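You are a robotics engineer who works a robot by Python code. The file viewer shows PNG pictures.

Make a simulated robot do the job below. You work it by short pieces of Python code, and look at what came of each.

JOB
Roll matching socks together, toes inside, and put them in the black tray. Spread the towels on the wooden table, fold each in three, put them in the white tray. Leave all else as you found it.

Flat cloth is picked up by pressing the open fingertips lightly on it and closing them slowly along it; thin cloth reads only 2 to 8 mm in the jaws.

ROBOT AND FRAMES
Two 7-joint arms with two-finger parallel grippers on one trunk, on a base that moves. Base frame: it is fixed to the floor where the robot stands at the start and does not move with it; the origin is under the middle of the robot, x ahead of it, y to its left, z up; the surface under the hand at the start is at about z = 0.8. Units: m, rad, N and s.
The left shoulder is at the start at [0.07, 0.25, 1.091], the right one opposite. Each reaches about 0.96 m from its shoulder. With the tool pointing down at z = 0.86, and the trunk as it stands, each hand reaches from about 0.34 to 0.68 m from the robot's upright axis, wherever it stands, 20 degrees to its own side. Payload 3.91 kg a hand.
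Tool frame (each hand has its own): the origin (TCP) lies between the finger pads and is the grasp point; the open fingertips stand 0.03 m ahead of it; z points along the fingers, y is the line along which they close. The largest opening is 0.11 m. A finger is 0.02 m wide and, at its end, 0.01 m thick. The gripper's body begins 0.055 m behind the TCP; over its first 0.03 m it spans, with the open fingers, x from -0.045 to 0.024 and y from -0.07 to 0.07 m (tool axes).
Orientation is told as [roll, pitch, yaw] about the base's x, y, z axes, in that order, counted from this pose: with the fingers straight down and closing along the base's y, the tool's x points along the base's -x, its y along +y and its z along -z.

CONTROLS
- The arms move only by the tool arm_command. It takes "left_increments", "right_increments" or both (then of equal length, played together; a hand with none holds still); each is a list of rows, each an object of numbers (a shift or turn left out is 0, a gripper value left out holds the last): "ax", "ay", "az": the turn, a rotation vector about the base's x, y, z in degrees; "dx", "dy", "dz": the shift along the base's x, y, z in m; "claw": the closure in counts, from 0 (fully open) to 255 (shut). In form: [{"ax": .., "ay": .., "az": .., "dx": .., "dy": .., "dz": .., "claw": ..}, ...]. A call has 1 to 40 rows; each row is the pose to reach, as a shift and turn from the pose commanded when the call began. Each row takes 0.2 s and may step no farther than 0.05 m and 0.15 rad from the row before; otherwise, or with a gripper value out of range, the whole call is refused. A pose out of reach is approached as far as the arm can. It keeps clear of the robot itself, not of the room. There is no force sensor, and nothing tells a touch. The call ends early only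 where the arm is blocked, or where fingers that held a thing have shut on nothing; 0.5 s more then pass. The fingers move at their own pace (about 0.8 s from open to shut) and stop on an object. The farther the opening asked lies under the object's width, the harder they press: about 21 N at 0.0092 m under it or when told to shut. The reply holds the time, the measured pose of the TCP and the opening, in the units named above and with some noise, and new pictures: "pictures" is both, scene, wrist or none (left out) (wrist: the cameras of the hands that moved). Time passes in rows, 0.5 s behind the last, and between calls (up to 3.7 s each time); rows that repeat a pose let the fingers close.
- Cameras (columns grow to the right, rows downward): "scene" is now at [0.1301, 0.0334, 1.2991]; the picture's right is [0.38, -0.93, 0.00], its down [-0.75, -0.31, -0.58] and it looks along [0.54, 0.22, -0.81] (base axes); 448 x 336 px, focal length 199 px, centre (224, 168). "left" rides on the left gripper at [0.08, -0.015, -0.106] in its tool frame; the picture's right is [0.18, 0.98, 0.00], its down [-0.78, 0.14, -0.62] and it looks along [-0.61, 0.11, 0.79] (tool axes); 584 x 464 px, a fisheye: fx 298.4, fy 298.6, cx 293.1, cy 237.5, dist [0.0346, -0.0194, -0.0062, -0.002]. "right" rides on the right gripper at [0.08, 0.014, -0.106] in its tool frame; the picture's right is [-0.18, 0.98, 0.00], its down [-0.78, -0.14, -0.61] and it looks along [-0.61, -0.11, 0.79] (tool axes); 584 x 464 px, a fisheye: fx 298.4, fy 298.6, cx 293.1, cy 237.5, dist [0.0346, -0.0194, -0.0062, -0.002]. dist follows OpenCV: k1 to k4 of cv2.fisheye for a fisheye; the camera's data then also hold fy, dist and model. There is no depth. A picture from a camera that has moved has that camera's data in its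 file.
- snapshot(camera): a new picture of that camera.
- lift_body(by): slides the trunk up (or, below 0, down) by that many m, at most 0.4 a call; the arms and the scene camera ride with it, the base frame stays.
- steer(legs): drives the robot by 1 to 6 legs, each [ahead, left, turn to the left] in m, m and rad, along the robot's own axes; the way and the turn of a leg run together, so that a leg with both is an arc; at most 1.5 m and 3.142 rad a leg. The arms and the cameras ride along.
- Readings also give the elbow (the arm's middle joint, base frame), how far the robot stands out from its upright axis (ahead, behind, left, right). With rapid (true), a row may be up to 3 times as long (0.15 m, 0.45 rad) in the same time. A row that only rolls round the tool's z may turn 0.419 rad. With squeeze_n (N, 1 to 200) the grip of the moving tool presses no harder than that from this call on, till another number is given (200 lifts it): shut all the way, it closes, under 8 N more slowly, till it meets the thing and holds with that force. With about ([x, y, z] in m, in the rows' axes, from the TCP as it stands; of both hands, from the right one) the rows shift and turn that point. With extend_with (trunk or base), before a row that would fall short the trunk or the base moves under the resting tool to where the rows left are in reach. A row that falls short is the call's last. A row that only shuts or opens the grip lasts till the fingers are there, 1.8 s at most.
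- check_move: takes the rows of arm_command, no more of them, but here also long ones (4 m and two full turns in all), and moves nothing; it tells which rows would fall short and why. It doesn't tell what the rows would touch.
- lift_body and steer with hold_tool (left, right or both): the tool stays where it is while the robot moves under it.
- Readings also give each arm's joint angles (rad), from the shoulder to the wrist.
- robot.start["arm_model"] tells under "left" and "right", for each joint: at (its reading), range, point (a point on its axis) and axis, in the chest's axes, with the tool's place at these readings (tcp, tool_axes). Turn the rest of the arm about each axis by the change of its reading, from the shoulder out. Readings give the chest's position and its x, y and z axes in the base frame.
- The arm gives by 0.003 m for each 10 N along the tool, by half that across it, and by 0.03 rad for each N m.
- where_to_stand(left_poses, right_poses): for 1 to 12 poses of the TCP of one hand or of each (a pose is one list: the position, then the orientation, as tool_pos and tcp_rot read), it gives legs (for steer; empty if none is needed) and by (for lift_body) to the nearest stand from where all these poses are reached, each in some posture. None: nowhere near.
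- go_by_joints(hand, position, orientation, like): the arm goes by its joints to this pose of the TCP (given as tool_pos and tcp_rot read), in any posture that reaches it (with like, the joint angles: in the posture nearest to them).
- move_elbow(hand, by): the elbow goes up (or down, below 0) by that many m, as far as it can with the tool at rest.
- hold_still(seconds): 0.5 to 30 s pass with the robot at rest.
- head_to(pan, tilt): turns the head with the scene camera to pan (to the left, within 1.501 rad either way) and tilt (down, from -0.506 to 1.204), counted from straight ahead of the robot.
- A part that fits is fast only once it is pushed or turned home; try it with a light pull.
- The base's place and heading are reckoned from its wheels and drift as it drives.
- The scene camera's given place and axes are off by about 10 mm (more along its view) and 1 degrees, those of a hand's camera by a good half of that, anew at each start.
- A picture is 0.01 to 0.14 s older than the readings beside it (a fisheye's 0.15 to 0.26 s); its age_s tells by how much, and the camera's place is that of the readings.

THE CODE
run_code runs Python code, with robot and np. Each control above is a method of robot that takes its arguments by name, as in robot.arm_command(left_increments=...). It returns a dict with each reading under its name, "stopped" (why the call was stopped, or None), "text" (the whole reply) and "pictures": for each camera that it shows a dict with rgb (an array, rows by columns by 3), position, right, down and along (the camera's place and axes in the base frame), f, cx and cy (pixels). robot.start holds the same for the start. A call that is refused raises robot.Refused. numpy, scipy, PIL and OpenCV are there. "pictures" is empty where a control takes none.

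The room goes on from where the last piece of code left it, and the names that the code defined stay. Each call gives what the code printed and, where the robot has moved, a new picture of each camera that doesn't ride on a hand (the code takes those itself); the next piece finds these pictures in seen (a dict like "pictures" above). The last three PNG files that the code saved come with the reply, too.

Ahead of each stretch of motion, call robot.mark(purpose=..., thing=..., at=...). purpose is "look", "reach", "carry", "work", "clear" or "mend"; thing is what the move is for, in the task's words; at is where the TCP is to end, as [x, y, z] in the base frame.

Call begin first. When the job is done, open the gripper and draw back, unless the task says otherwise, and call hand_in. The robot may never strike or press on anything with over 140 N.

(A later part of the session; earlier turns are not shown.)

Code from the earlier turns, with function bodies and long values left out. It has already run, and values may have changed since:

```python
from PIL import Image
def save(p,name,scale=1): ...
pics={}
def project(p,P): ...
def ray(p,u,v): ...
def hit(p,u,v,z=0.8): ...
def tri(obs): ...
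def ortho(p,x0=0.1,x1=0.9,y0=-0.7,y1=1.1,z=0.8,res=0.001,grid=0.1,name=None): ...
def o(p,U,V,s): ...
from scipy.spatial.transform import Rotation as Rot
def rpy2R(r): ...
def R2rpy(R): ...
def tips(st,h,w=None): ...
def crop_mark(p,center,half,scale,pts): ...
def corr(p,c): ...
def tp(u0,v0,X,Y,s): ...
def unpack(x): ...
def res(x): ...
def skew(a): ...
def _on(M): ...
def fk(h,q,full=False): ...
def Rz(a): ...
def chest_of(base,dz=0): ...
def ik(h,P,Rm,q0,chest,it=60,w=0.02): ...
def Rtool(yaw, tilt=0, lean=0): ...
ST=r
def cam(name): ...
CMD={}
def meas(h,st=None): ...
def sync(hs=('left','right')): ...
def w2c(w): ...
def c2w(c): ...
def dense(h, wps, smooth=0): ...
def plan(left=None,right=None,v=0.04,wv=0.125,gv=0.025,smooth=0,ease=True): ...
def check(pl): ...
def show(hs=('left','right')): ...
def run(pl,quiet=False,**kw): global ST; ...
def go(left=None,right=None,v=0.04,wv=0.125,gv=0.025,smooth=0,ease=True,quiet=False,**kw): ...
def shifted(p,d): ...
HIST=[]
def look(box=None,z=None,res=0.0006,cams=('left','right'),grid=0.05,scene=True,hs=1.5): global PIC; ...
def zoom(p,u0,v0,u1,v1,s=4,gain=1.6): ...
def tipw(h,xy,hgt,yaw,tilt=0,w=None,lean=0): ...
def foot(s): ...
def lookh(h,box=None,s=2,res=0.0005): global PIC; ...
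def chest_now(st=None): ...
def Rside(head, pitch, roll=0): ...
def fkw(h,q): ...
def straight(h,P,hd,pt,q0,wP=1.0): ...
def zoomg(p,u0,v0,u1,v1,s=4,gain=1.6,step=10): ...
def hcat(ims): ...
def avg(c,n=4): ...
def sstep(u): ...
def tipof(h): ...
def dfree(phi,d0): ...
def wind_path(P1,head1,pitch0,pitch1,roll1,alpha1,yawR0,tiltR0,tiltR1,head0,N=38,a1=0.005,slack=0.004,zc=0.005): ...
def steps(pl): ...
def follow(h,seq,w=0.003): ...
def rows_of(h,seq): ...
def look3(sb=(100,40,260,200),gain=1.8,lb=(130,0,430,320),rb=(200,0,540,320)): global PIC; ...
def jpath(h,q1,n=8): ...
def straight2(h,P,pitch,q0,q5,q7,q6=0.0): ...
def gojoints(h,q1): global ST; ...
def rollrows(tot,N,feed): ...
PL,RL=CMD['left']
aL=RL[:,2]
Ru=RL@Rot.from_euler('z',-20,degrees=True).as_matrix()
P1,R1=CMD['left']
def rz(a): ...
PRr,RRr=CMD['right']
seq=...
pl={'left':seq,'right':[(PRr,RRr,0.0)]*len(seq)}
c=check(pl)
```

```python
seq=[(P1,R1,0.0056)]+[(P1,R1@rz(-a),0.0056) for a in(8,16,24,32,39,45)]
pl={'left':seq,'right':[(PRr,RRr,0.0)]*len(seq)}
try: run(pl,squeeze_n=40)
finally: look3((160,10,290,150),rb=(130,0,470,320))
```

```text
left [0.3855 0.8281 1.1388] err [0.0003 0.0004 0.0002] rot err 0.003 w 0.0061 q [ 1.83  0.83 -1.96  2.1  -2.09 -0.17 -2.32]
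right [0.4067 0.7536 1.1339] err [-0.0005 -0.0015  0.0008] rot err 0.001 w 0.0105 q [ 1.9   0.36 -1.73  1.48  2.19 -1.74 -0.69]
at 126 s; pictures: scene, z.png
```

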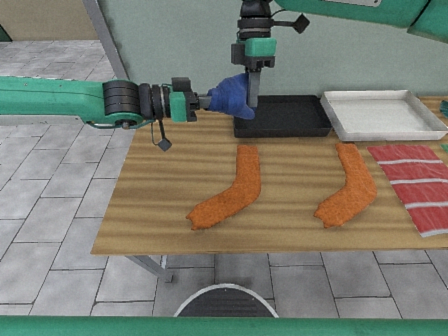

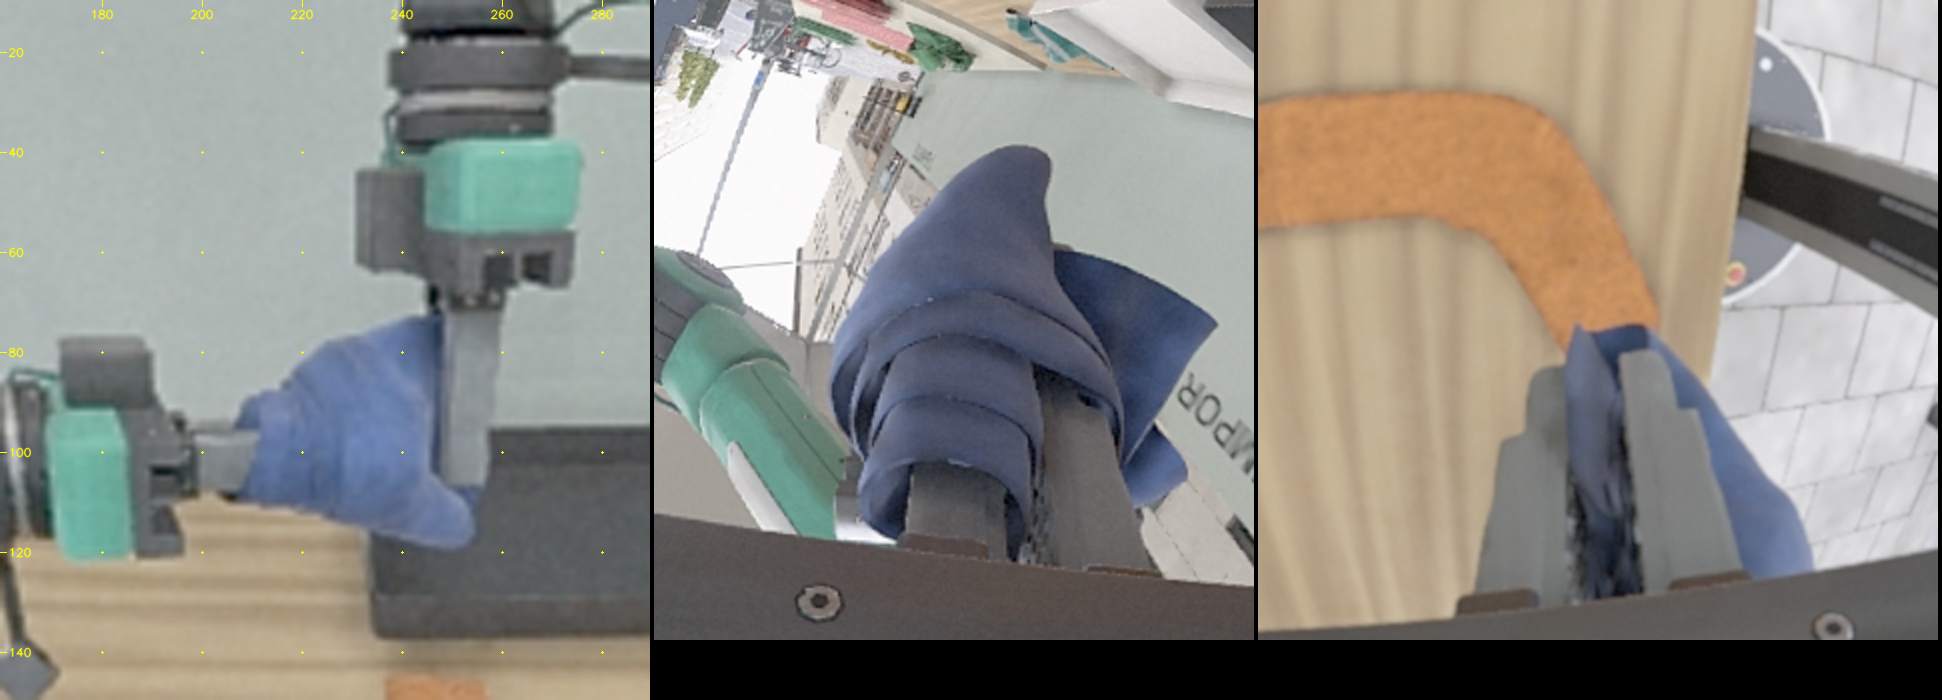

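```python
P1,R1=CMD['left']
seq=[(P1,R1,0.0095)]+[(P1-aL*0.005*k,R1@rz(-4*k),0.0095) for k in(1,2,3)]
try: run({'left':seq})
finally: show(['right']); look3((150,10,280,150),rb=(130,0,470,320))
```

```text
left [0.3816 0.8427 1.1403] err [0.0002 0.0006 0.0001] rot err 0.002 w 0.0099 q [ 1.91  0.85 -2.06  2.12 -2.05 -0.23 -2.13]
right [0.4067 0.7535 1.1337] err [-0.0005 -0.0016  0.0006] rot err 0.001 w 0.0103 q [ 1.9   0.36 -1.73  1.48  2.19 -1.74 -0.69]
at 134 s; pictures: scene, z.png
```

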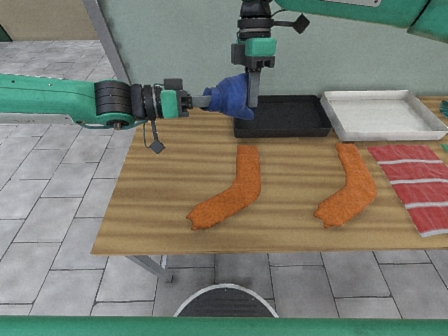

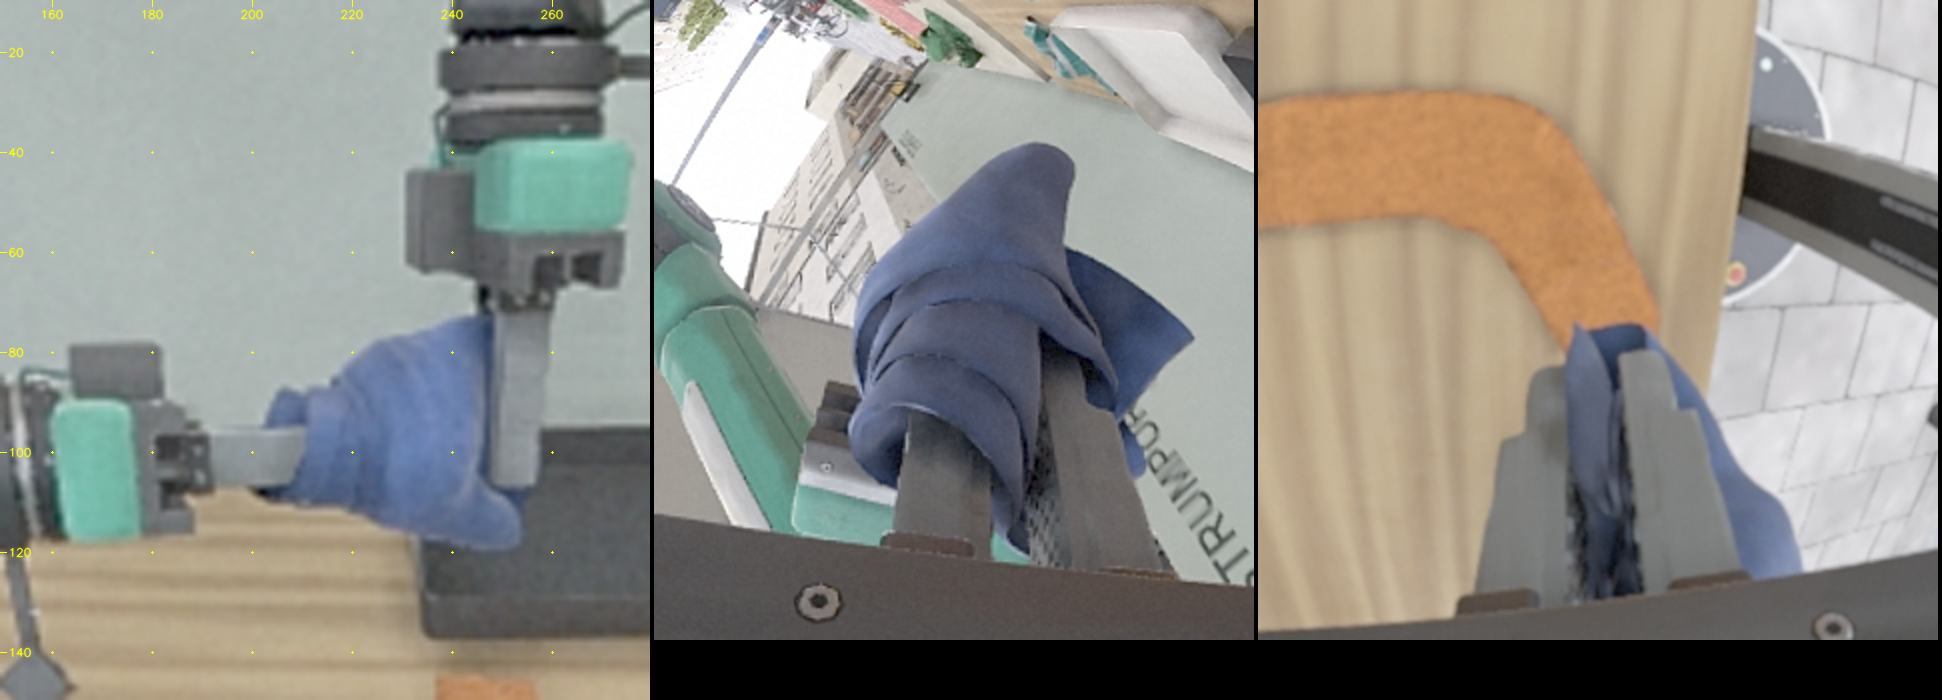

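```python
P1,R1=CMD['left']
try: run({'left':[(P1,R1,0.019)]})
finally: show(['right']); look3((150,10,280,150),rb=(130,0,470,320))
```

```text
left [0.3815 0.8425 1.1399] err [ 0.0001  0.0004 -0.0003] rot err 0.001 w 0.0187 q [ 1.91  0.85 -2.05  2.12 -2.05 -0.23 -2.13]
right [0.4065 0.7538 1.1338] err [-0.0007 -0.0013  0.0007] rot err 0.001 w 0.0103 q [ 1.9   0.36 -1.73  1.48  2.19 -1.74 -0.69]
at 140 s; pictures: scene, z.png
```

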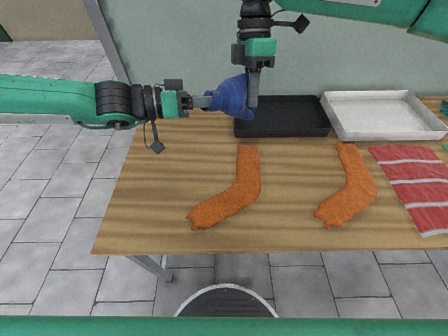

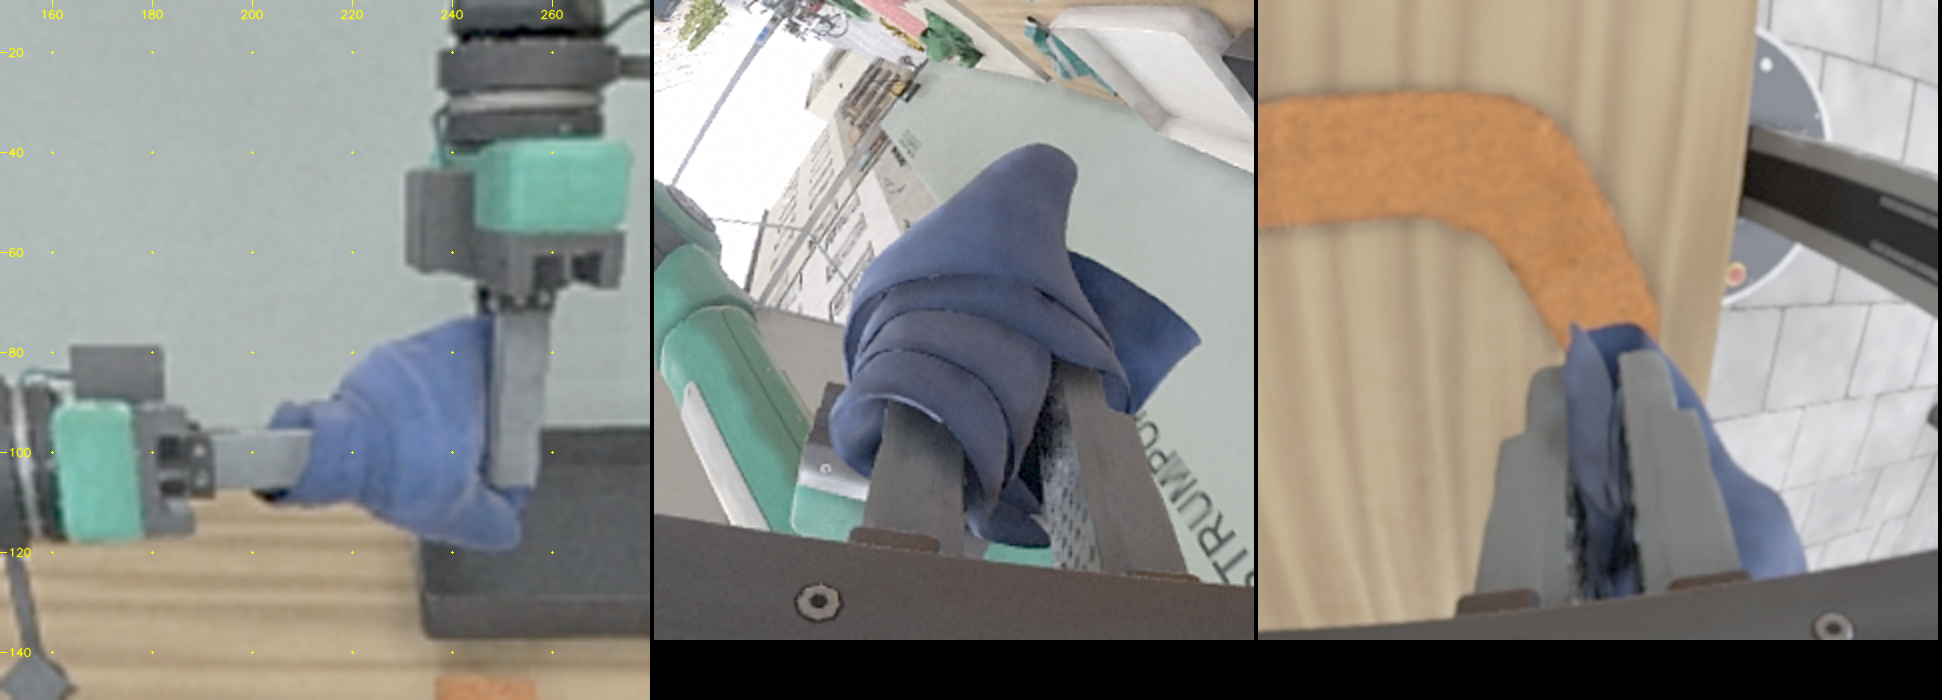

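```python
robot.mark(purpose='mend',thing='toes of the blue socks',at=list(P1-aL*0.02))
try: run({'left':[(P1-aL*0.01,R1,0.019),(P1-aL*0.02,R1,0.019)]})
finally: show(['right']); look3((150,10,280,150),rb=(130,0,470,320))
```

```text
left [0.3761 0.8617 1.1421] err [-0.0003  0.0004 -0.0003] rot err 0.002 w 0.0189 q [ 1.99  0.88 -2.15  2.14 -2.08 -0.28 -2.09]
right [0.4069 0.7535 1.1336] err [-0.0003 -0.0016  0.0005] rot err 0.001 w 0.0103 q [ 1.9   0.36 -1.73  1.48  2.19 -1.74 -0.69]
at 144 s; pictures: scene, z.png
```

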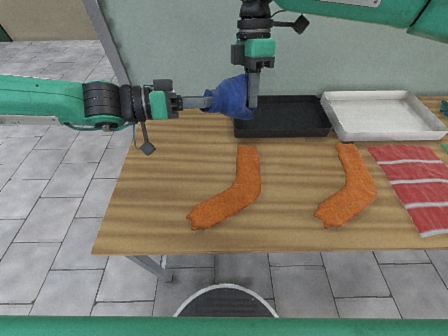

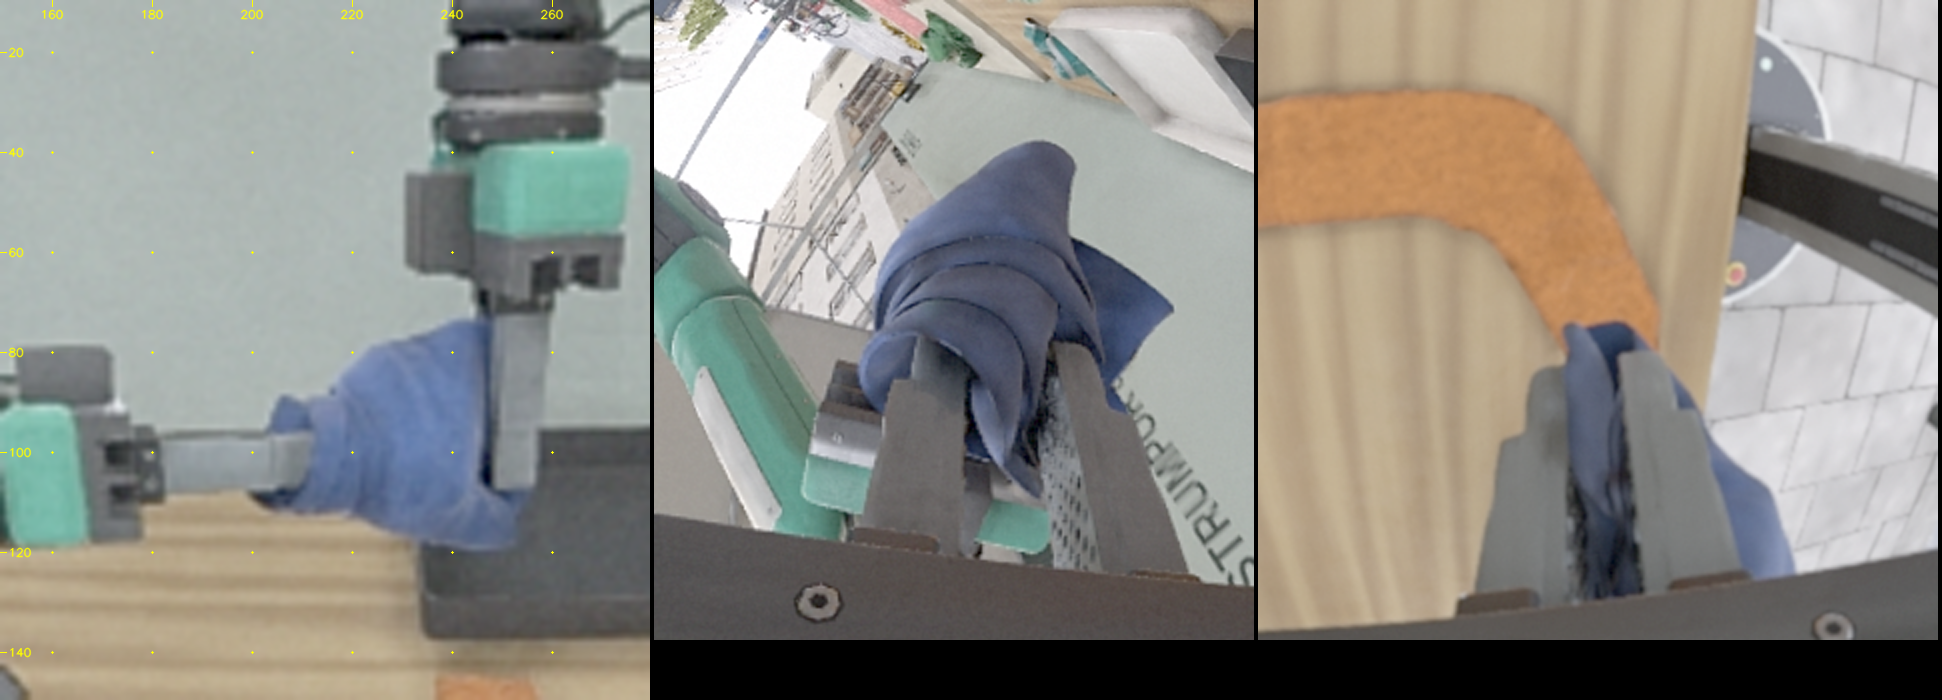

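```python
P1,R1=CMD['left']
pl=plan(left=[(P1,R1,0.0)],gv=0.02,ease=False); pl['left']+=[pl['left'][-1]]
pl['left']+=[(P1+aL*0.05*u,R1@rz(50*u),0.0) for u in np.arange(1,9)/8]
c=check(pl); print(c)
robot.mark(purpose='mend',thing='toes of the blue socks',at=list(P1+aL*0.05))
try: run(pl,squeeze_n=12)
finally: show(['right']); look3((150,10,280,150),rb=(130,0,470,320))
```

```text
every row is in reach
left [0.3881 0.8148 1.1368] err [-0.0008  0.0016 -0.0002] rot err 0.005 w 0.0042 q [ 1.7   0.82 -1.81  2.09 -2.38 -0.08 -2.73]
right [0.4067 0.7531 1.1337] err [-0.0005 -0.002   0.0006] rot err 0.002 w 0.0105 q [ 1.9   0.36 -1.73  1.48  2.19 -1.74 -0.69]
at 148 s; pictures: scene, z.png
```

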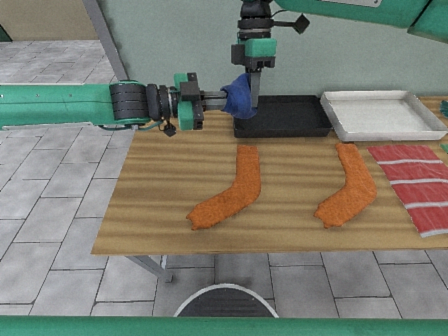

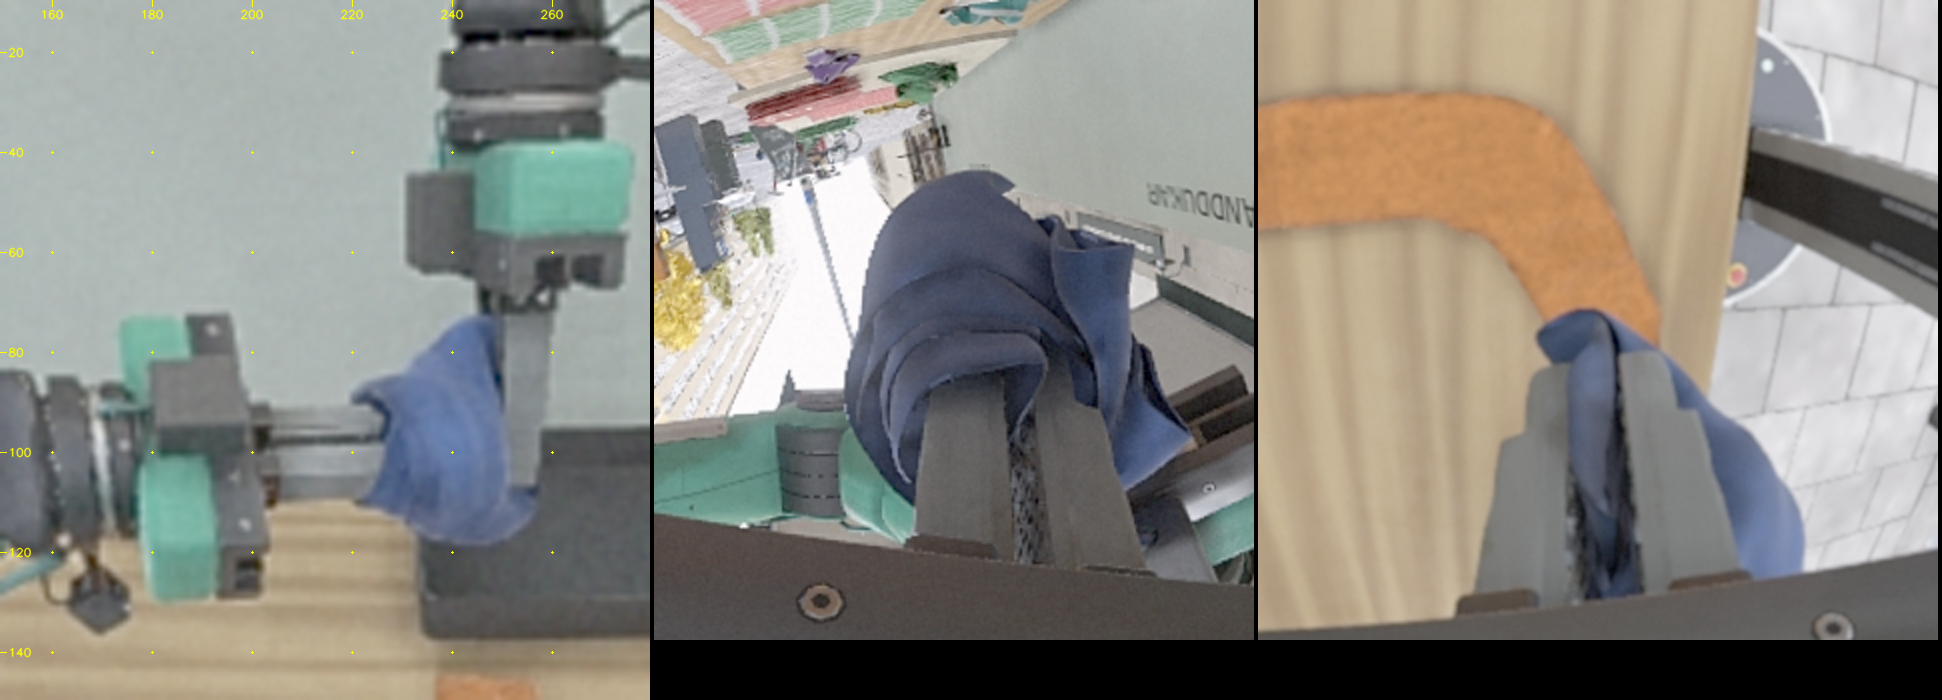

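```python
P1,R1=CMD['left']
robot.mark(purpose='clear',thing='roll of blue socks',at=list(P1-aL*0.08))
seq=[(P1,R1,0.016)]+[(P1-aL*0.006*k,R1@rz(-4*k),0.016) for k in(1,2,3,4)]
try: run({'left':seq},squeeze_n=30)
finally: show(['right']); look3((150,10,280,150),rb=(130,0,470,320))
```

```text
left [0.3828 0.8364 1.14  ] err [-0.0001  0.0001  0.0004] rot err 0.006 w 0.016 q [ 1.79  0.87 -1.91  2.11 -2.26 -0.15 -2.54]
right [0.4058 0.7546 1.134 ] err [-0.0014 -0.0005  0.0009] rot err 0.001 w 0.0103 q [ 1.9   0.36 -1.73  1.48  2.19 -1.74 -0.69]
at 151 s; pictures: scene, z.png
```

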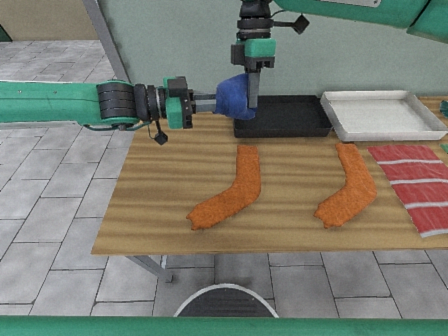

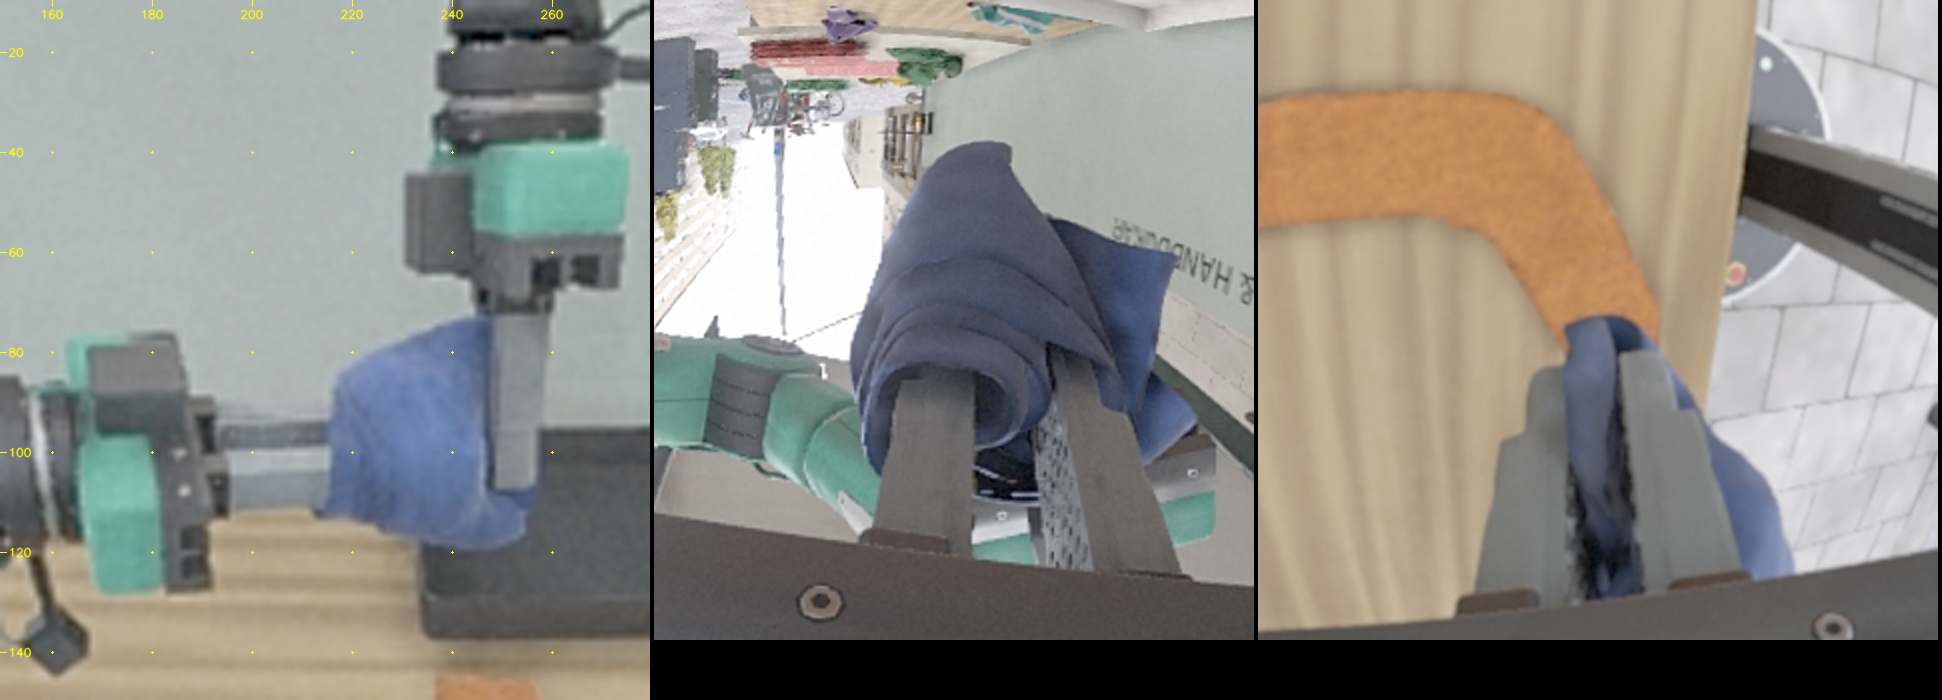

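```python
P1,R1=CMD['left']
seq=[(P1-aL*d,R1@rz(-a),0.013) for d,a in[(0.002,4),(0.008,9),(0.016,14),(0.026,18),(0.04,20),(0.06,20)]]
try: run({'left':seq})
finally: show(['right']); look3((150,10,280,150),rb=(130,0,470,320))
```

```text
left [0.3673 0.8949 1.1465] err [-0.0006  0.0009  0.0004] rot err 0.002 w 0.0128 q [ 2.07  0.96 -2.23  2.16 -2.23 -0.33 -2.19]
right [0.406  0.7546 1.134 ] err [-0.0012 -0.0005  0.0009] rot err 0.001 w 0.0103 q [ 1.9   0.36 -1.73  1.48  2.19 -1.74 -0.69]
at 154 s; pictures: scene, z.png
```

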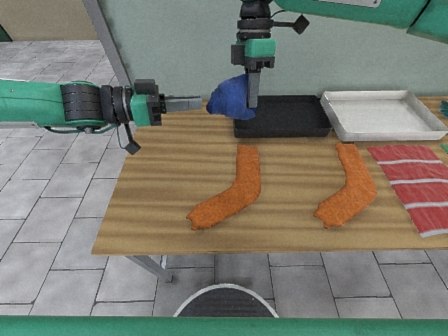

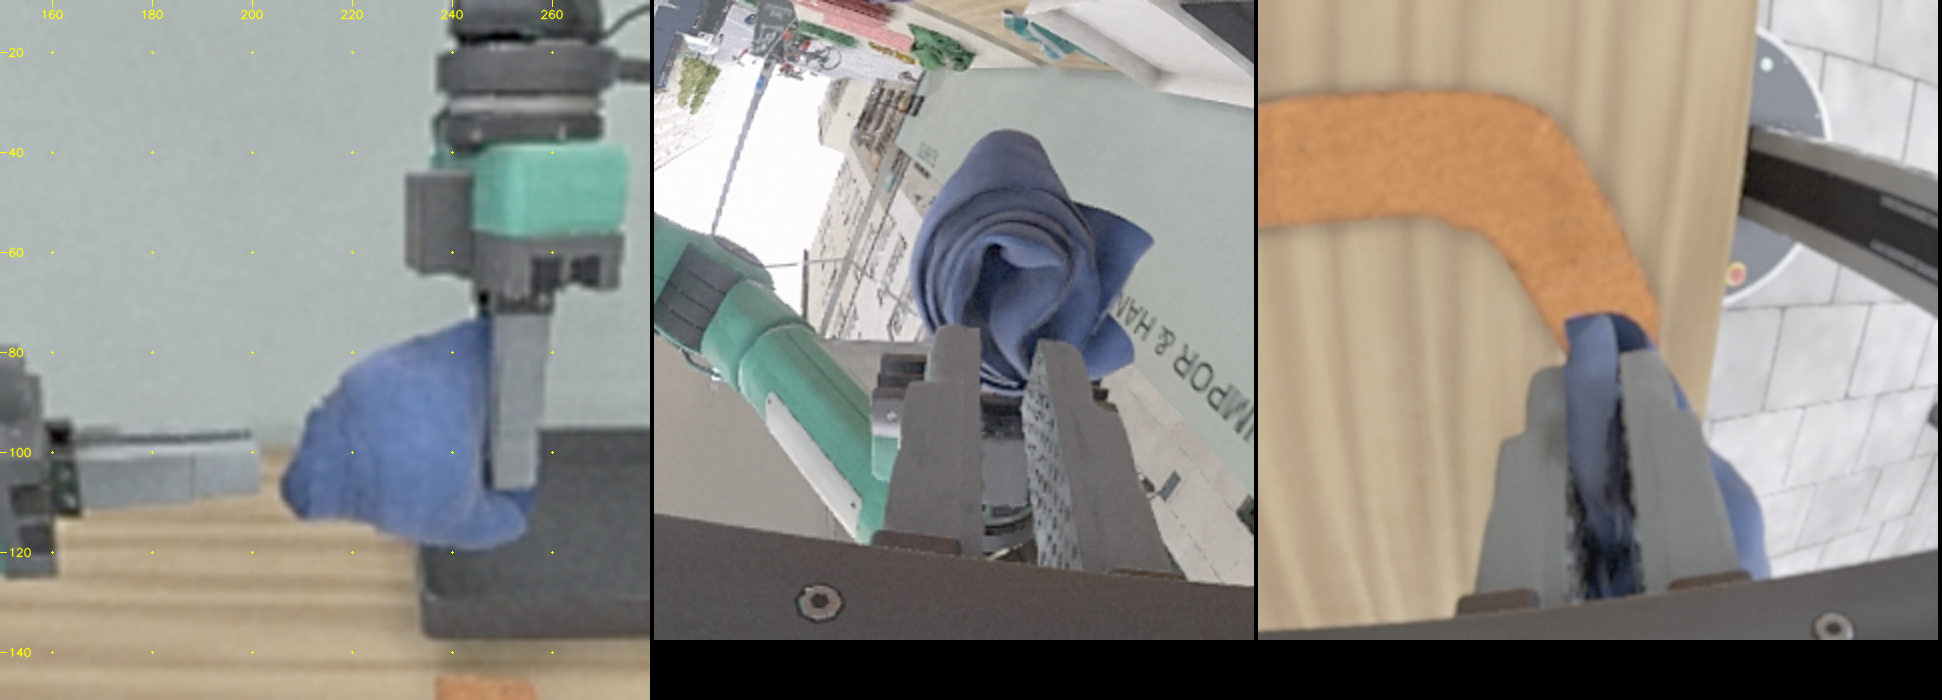

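```python
a=avg('left',6); b=avg('scene',6)
Image.fromarray(hcat([zoomg(a,245,55,395,215,6,2.4),zoomg(b,190,60,270,130,11,2.2)])).save('z.png')
```

```text
at 154 s; pictures: z.png
```

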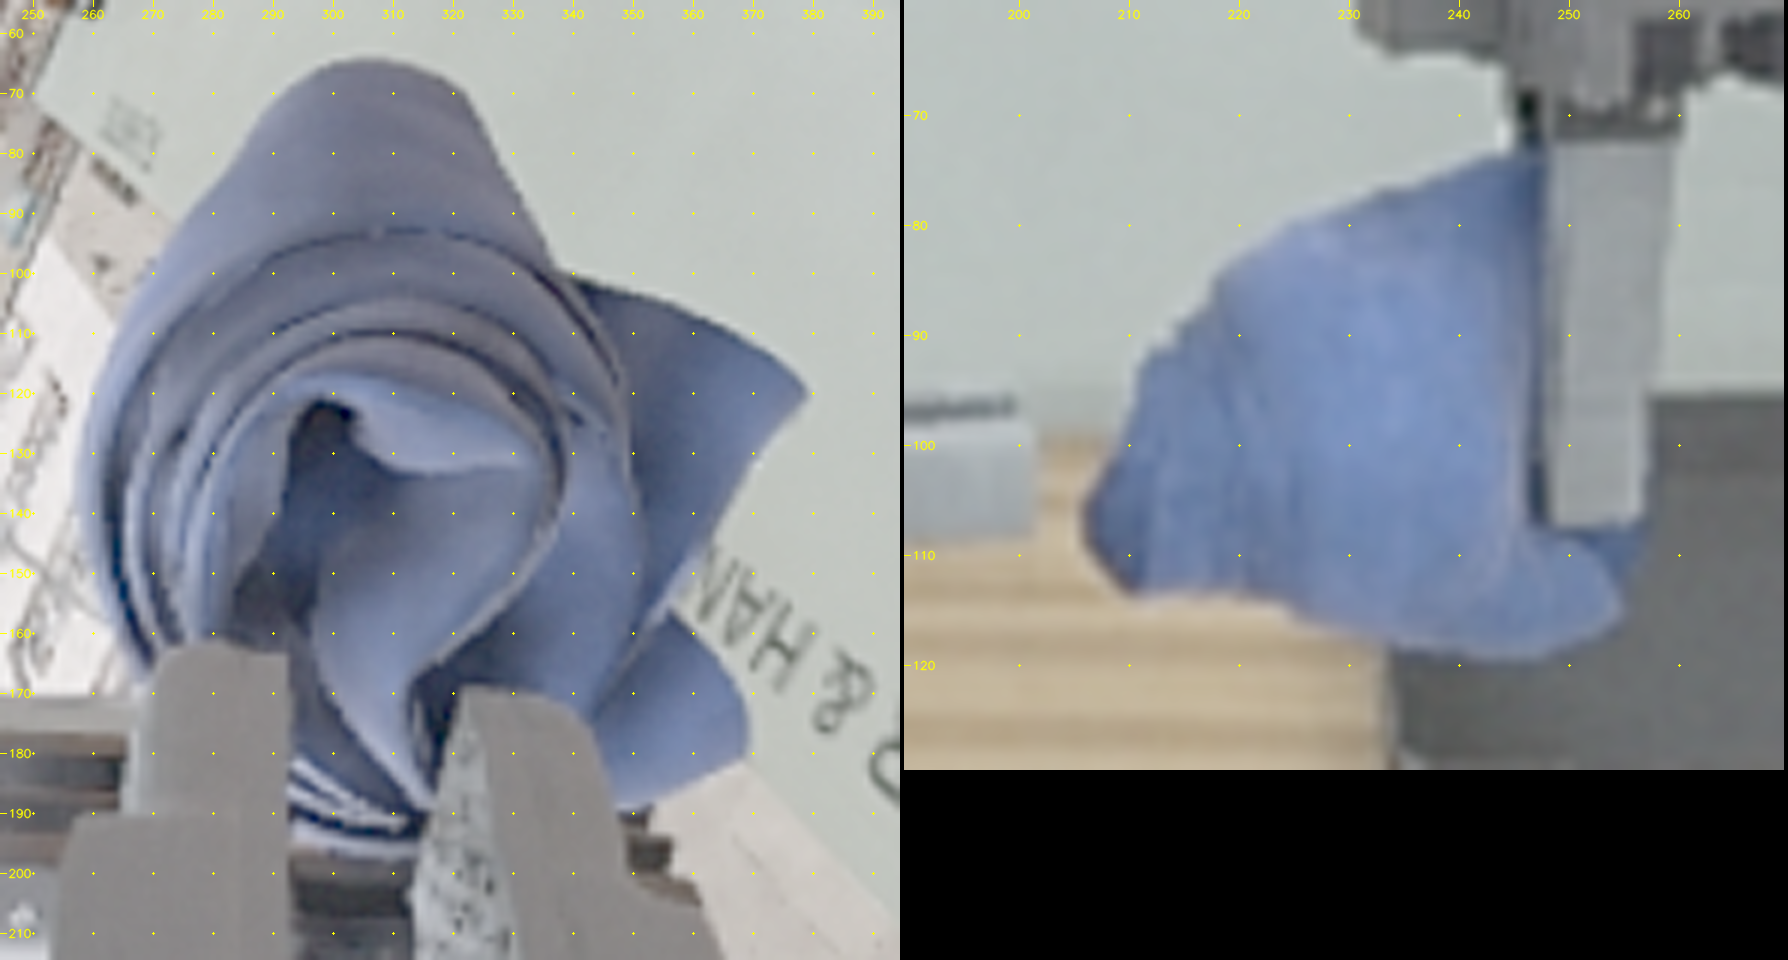

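```python
X,e=tri([(a,305,148),(b,209,102)]); P1,R1=CMD['left']; print(X,e,R1.T@(X-P1))
X2,e=tri([(a,315,189),(b,206,106)]); print(X2,e,R1.T@(X2-P1))
```

```text
[0.3761 0.8479 1.1311] [0.0010025187250479416, 0.0010025187250479117] [ 0.0105 -0.0013  0.048 ]
[0.3749 0.8612 1.135 ] [0.011821673191620436, 0.011821673191620639] [0.0076 0.0003 0.0346]
at 154 s; pictures: none, as the robot has not moved
```

```python
Pc=P1+R1@np.array([0.007,-0.001,0]); az=R1[:,2]
robot.mark(purpose='mend',thing='toes of the blue socks',at=list(Pc+az*0.065))
go(left=[(Pc+az*0.005,None,0.012),(Pc+az*0.065,None,0.012)],v=0.02,ease=False)
look3((150,10,280,150),rb=(130,0,470,320)); Image.open('z.png').save('z1.png')
go(left=[(Pc+az*0.06,None,0.004),(Pc-az*0.005,None,0.004)],v=0.025,gv=0.01,ease=False)
a=avg('left',6); b=avg('scene',6)
Image.fromarray(hcat([zoomg(a,245,55,395,215,6,2.4),zoomg(b,190,60,270,130,11,2.2)])).save('z.png')
```

```text
left [0.3812 0.8319 1.1329] err [-0.0003  0.0004  0.0004] rot err 0.005 w 0.0126 q [ 1.8   0.85 -1.95  2.11 -2.09 -0.17 -2.38]
left [0.3633 0.899  1.14  ] err [-0.0006  0.0001 -0.0002] rot err 0.005 w 0.0032 q [ 2.07  0.97 -2.25  2.17 -2.24 -0.34 -2.21]
at 160 s; pictures: scene, z1.png, z.png
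```

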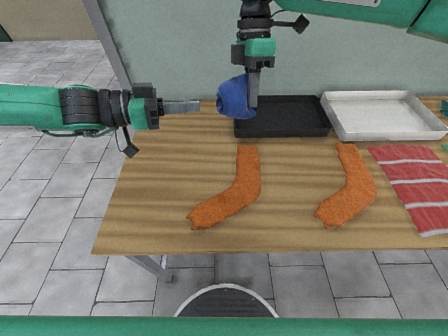

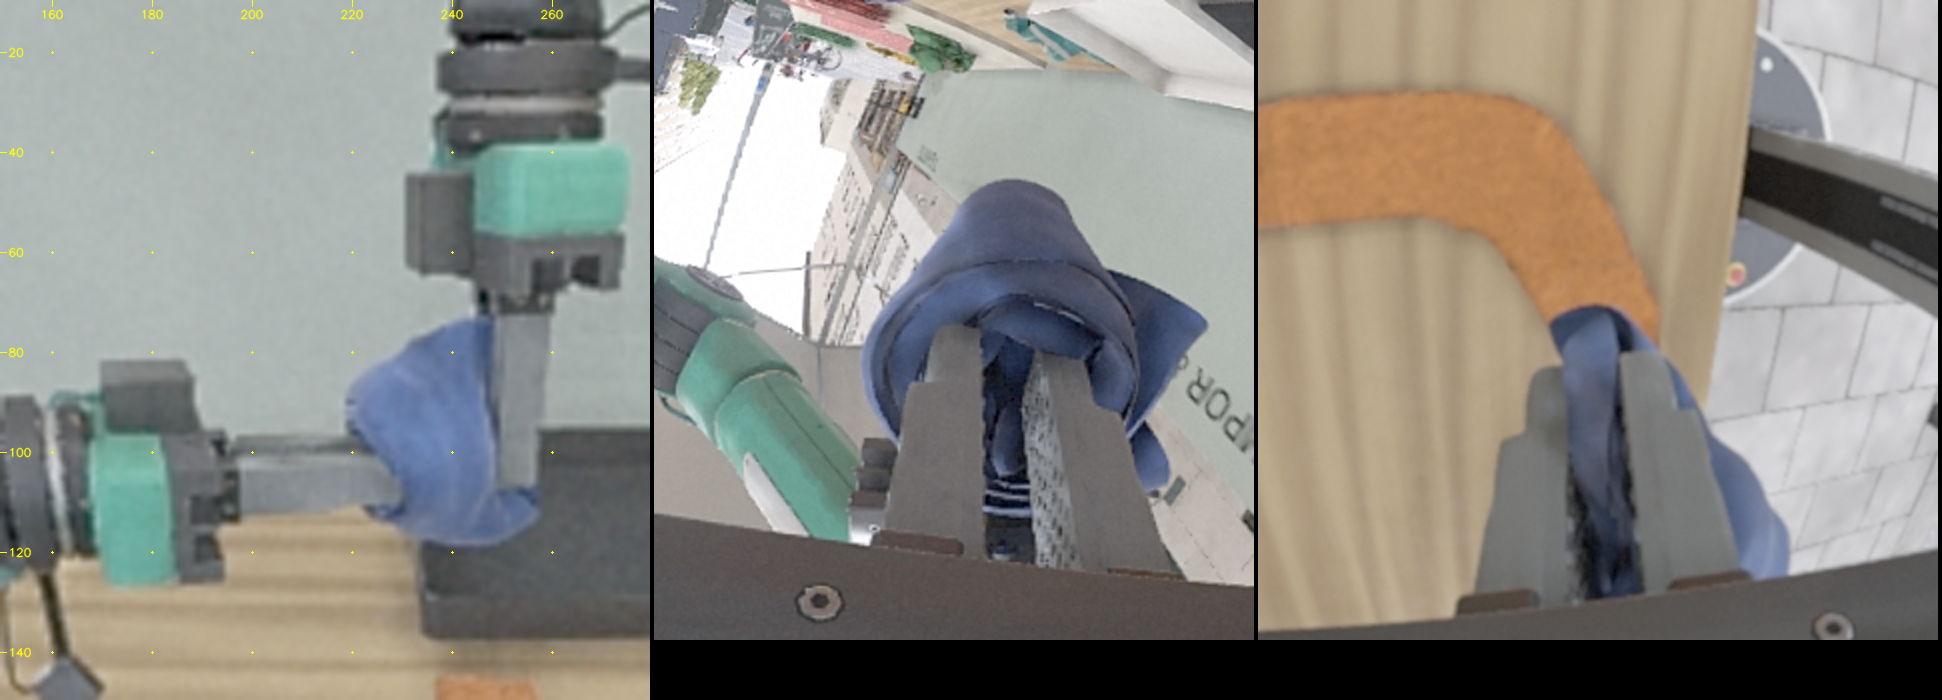

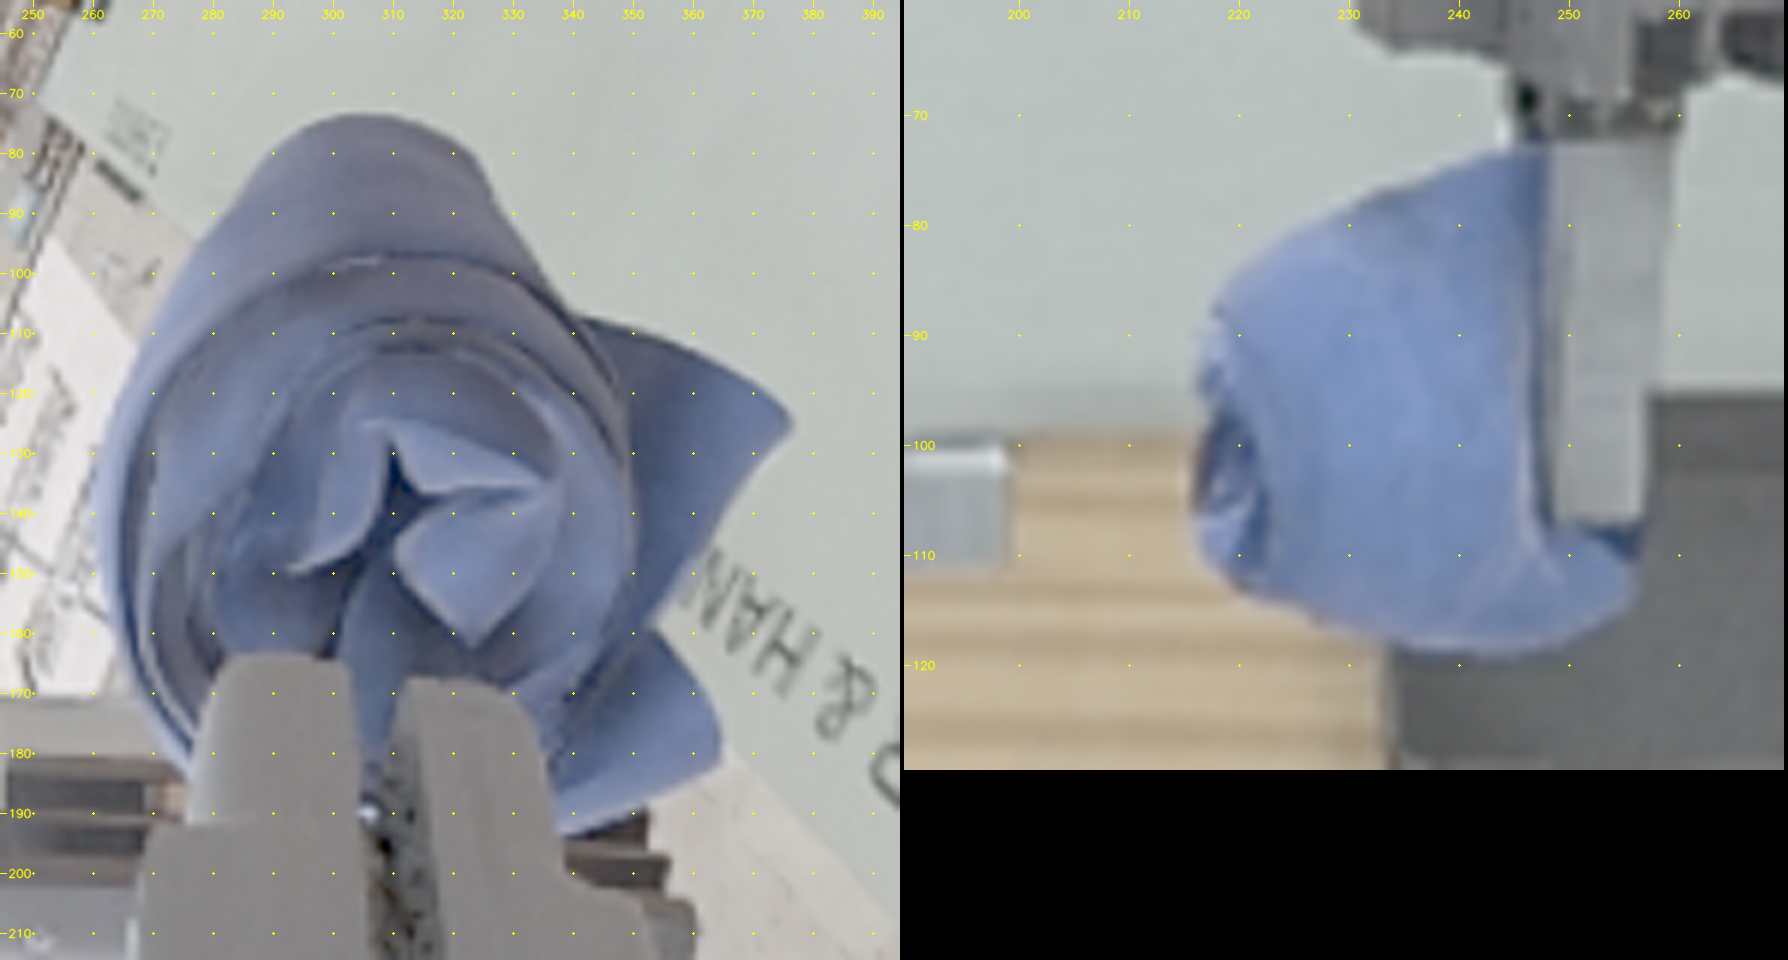

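```python
s1=pics['s1']
for n_,U,V,z in[('blk base NL',706,412,0.8),('blk base NR',980,409,0.8),('blk rim FL',697,289,0.85),('blk rim FR',948,285,0.85),('blk rim NL',702,391,0.85),('blk rim NR',997,386,0.85)]:
    print(n_,hit(*o(s1,U,V,3),z))
s2=HIST[-1][1]['scene']
Image.fromarray(zoomg(cam('scene'),225,80,448,150,8,2.2)).save('z.png')
for base in[(-0.147,0.807,0),(-0.13,0.53,0),(-0.10,0.55,0)]:
  for yaw,t,l in[(10,50,0),(10,50,12),(25,50,12),(0,50,12)]:
    Rm=Rtool(yaw,t,l); tip=np.array([0.69,0.71,0.822]); q,e,m=ik('right',tip-0.03*Rm[:,2],Rm,ST['right_joint angles'],chest_of(base,0.1)); print(base,yaw,t,l,q.round(2),round(e,4),round(m,2))
```

```text
blk base NL [0.6104 0.7747 0.8   ]
blk base NR [0.6194 0.3882 0.8   ]
blk rim FL [0.8324 0.7861 0.85  ]
blk rim FR [0.8454 0.3915 0.85  ]
blk rim NL [0.5983 0.7822 0.85  ]
blk rim NR [0.611  0.3883 0.85  ]
(-0.147, 0.807, 0) 10 50 0 [ 1.28  0.18 -1.51  0.34  2.38 -1.38 -0.21] 0.0553 0.31
(-0.147, 0.807, 0) 10 50 12 [ 1.21  0.18 -1.25  0.34  2.14 -1.22 -0.21] 0.0151 0.31
(-0.147, 0.807, 0) 25 50 12 [ 1.27  0.19 -1.48  0.34  2.37 -1.38 -0.38] 0.0551 0.31
(-0.147, 0.807, 0) 0 50 12 [ 1.18  0.23 -1.2   0.48  2.06 -1.06 -0.03] 0.0 0.45
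(-0.13, 0.53, 0) 10 50 0 [ 1.25 -0.15 -1.53  0.34  2.34 -1.12  0.01] 0.0826 0.25
(-0.13, 0.53, 0) 10 50 12 [ 1.21 -0.17 -1.4   0.34  2.16 -0.93  0.02] 0.0457 0.24
(-0.13, 0.53, 0) 25 50 12 [ 1.24 -0.15 -1.5   0.34  2.33 -1.12 -0.17] 0.0819 0.25
(-0.13, 0.53, 0) 0 50 12 [ 1.18 -0.19 -1.28  0.34  1.95 -0.81  0.19] 0.0218 0.21
(-0.1, 0.55, 0) 10 50 0 [ 1.24 -0.14 -1.49  0.34  2.28 -1.14  0.  ] 0.0496 0.26
(-0.1, 0.55, 0) 10 50 12 [ 1.2  -0.19 -1.22  0.28  1.98 -0.99 -0.  ] 0.0104 0.21
(-0.1, 0.55, 0) 25 50 12 [ 1.23 -0.14 -1.46  0.34  2.27 -1.14 -0.17] 0.0488 0.27
(-0.1, 0.55, 0) 0 50 12 [ 1.19 -0.08 -1.39  0.54  1.98 -0.76  0.29] 0.0 0.32
at 160 s; pictures: z.png
```

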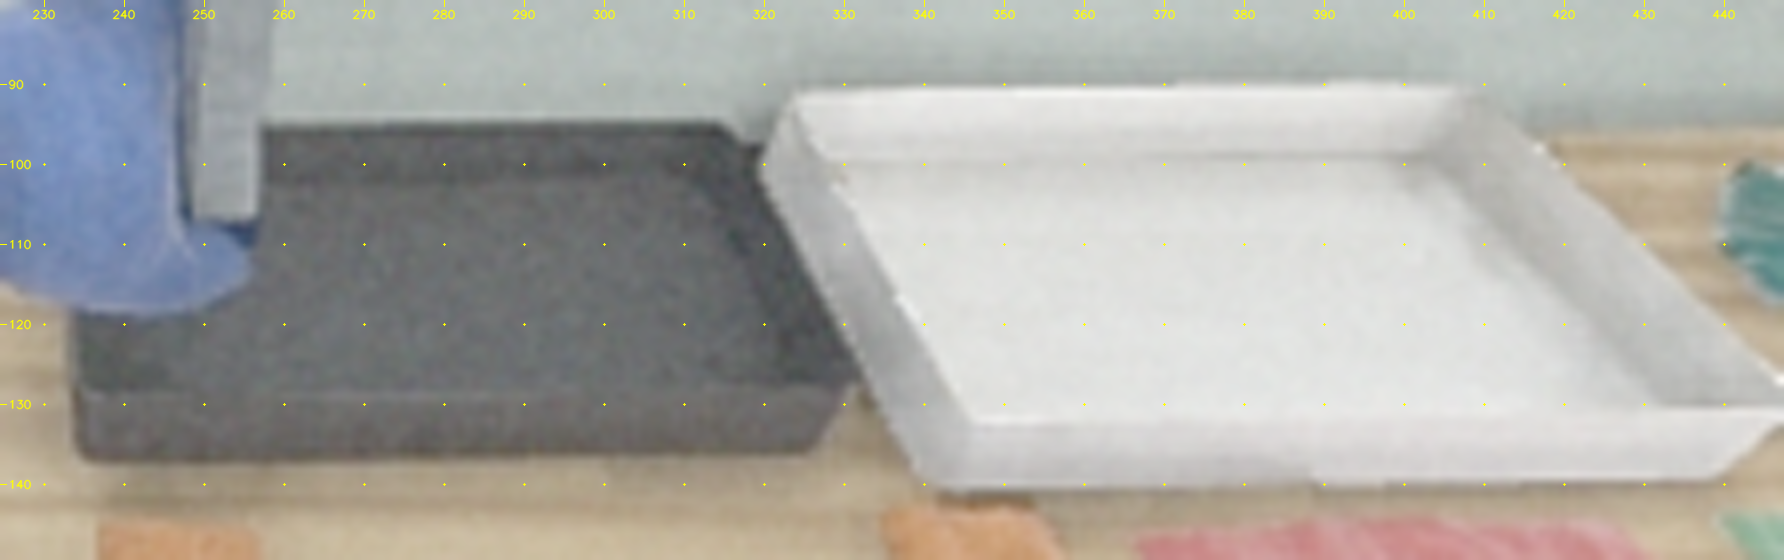

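```python
def body_pts(P,Rm,w=0.02):
    pts={}
    for sx,x in(('+',0.024),('-',-0.045)):
        for y in(-0.07,0.07): pts['body%s%+.2f'%(sx,y)]=(x,y,-0.055)
    for x in(-0.01,0.01):
        for y in(-1,1): pts['tip%+.2f%+d'%(x,y)]=(x,y*(w/2+0.01),0.03)
    pts['cam']=(0.085,0,-0.11); pts['wrist']=(0,0,-0.19)
    return {k:P+Rm@np.array(v) for k,v in pts.items()}
Rp=Rtool(-3,50,14); tip=np.array([0.69,0.705,0.826]); Pp=tip-0.03*Rp[:,2]
for k,v in body_pts(Pp,Rp,0.01).items(): print(k,v)
print('roll end',Pp-0.09*Rp[:,0])
pl=plan(right=[((0.56,0.69,1.06),Rtool(50,35,10),None),(Pp+[-0.01,0,0.09],Rp,None),(Pp+[0,0,0.035],Rp,None)],v=0.035,smooth=12)
c=check(pl); print(len(pl['right']),c); print(check(plan(right=[(Pp+[0,0,0.035],Rp,None),(Pp,Rp,None)])))
robot.mark(purpose='carry',thing='roll of blue socks',at=list(Pp))
if 'every row' in c:
    run(pl); look3((200,60,330,160),rb=(100,0,440,320),gain=2.2)
```

```text
body+-0.07 [0.6408 0.6037 0.8217]
body++0.07 [0.6455 0.6936 0.9289]
body--0.07 [0.707  0.5874 0.8324]
body-+0.07 [0.7117 0.6773 0.9396]
tip-0.01-1 [0.6991 0.693  0.8161]
tip-0.01+1 [0.7001 0.7123 0.839 ]
tip+0.01-1 [0.6799 0.6977 0.813 ]
tip+0.01+1 [0.6809 0.717  0.8359]
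cam [0.5692 0.6229 0.9001]
wrist [0.6283 0.5445 0.9632]
roll end [0.7679 0.6619 0.8587]
20 every row is in reach
every row is in reach
right [0.6809 0.6822 0.8795] err [-0.0007 -0.0009 -0.0002] rot err 0.007 w 0.0095 q [ 1.33  0.39 -1.64  0.78  2.42 -0.81  0.09]
at 167 s; pictures: scene, z.png
```

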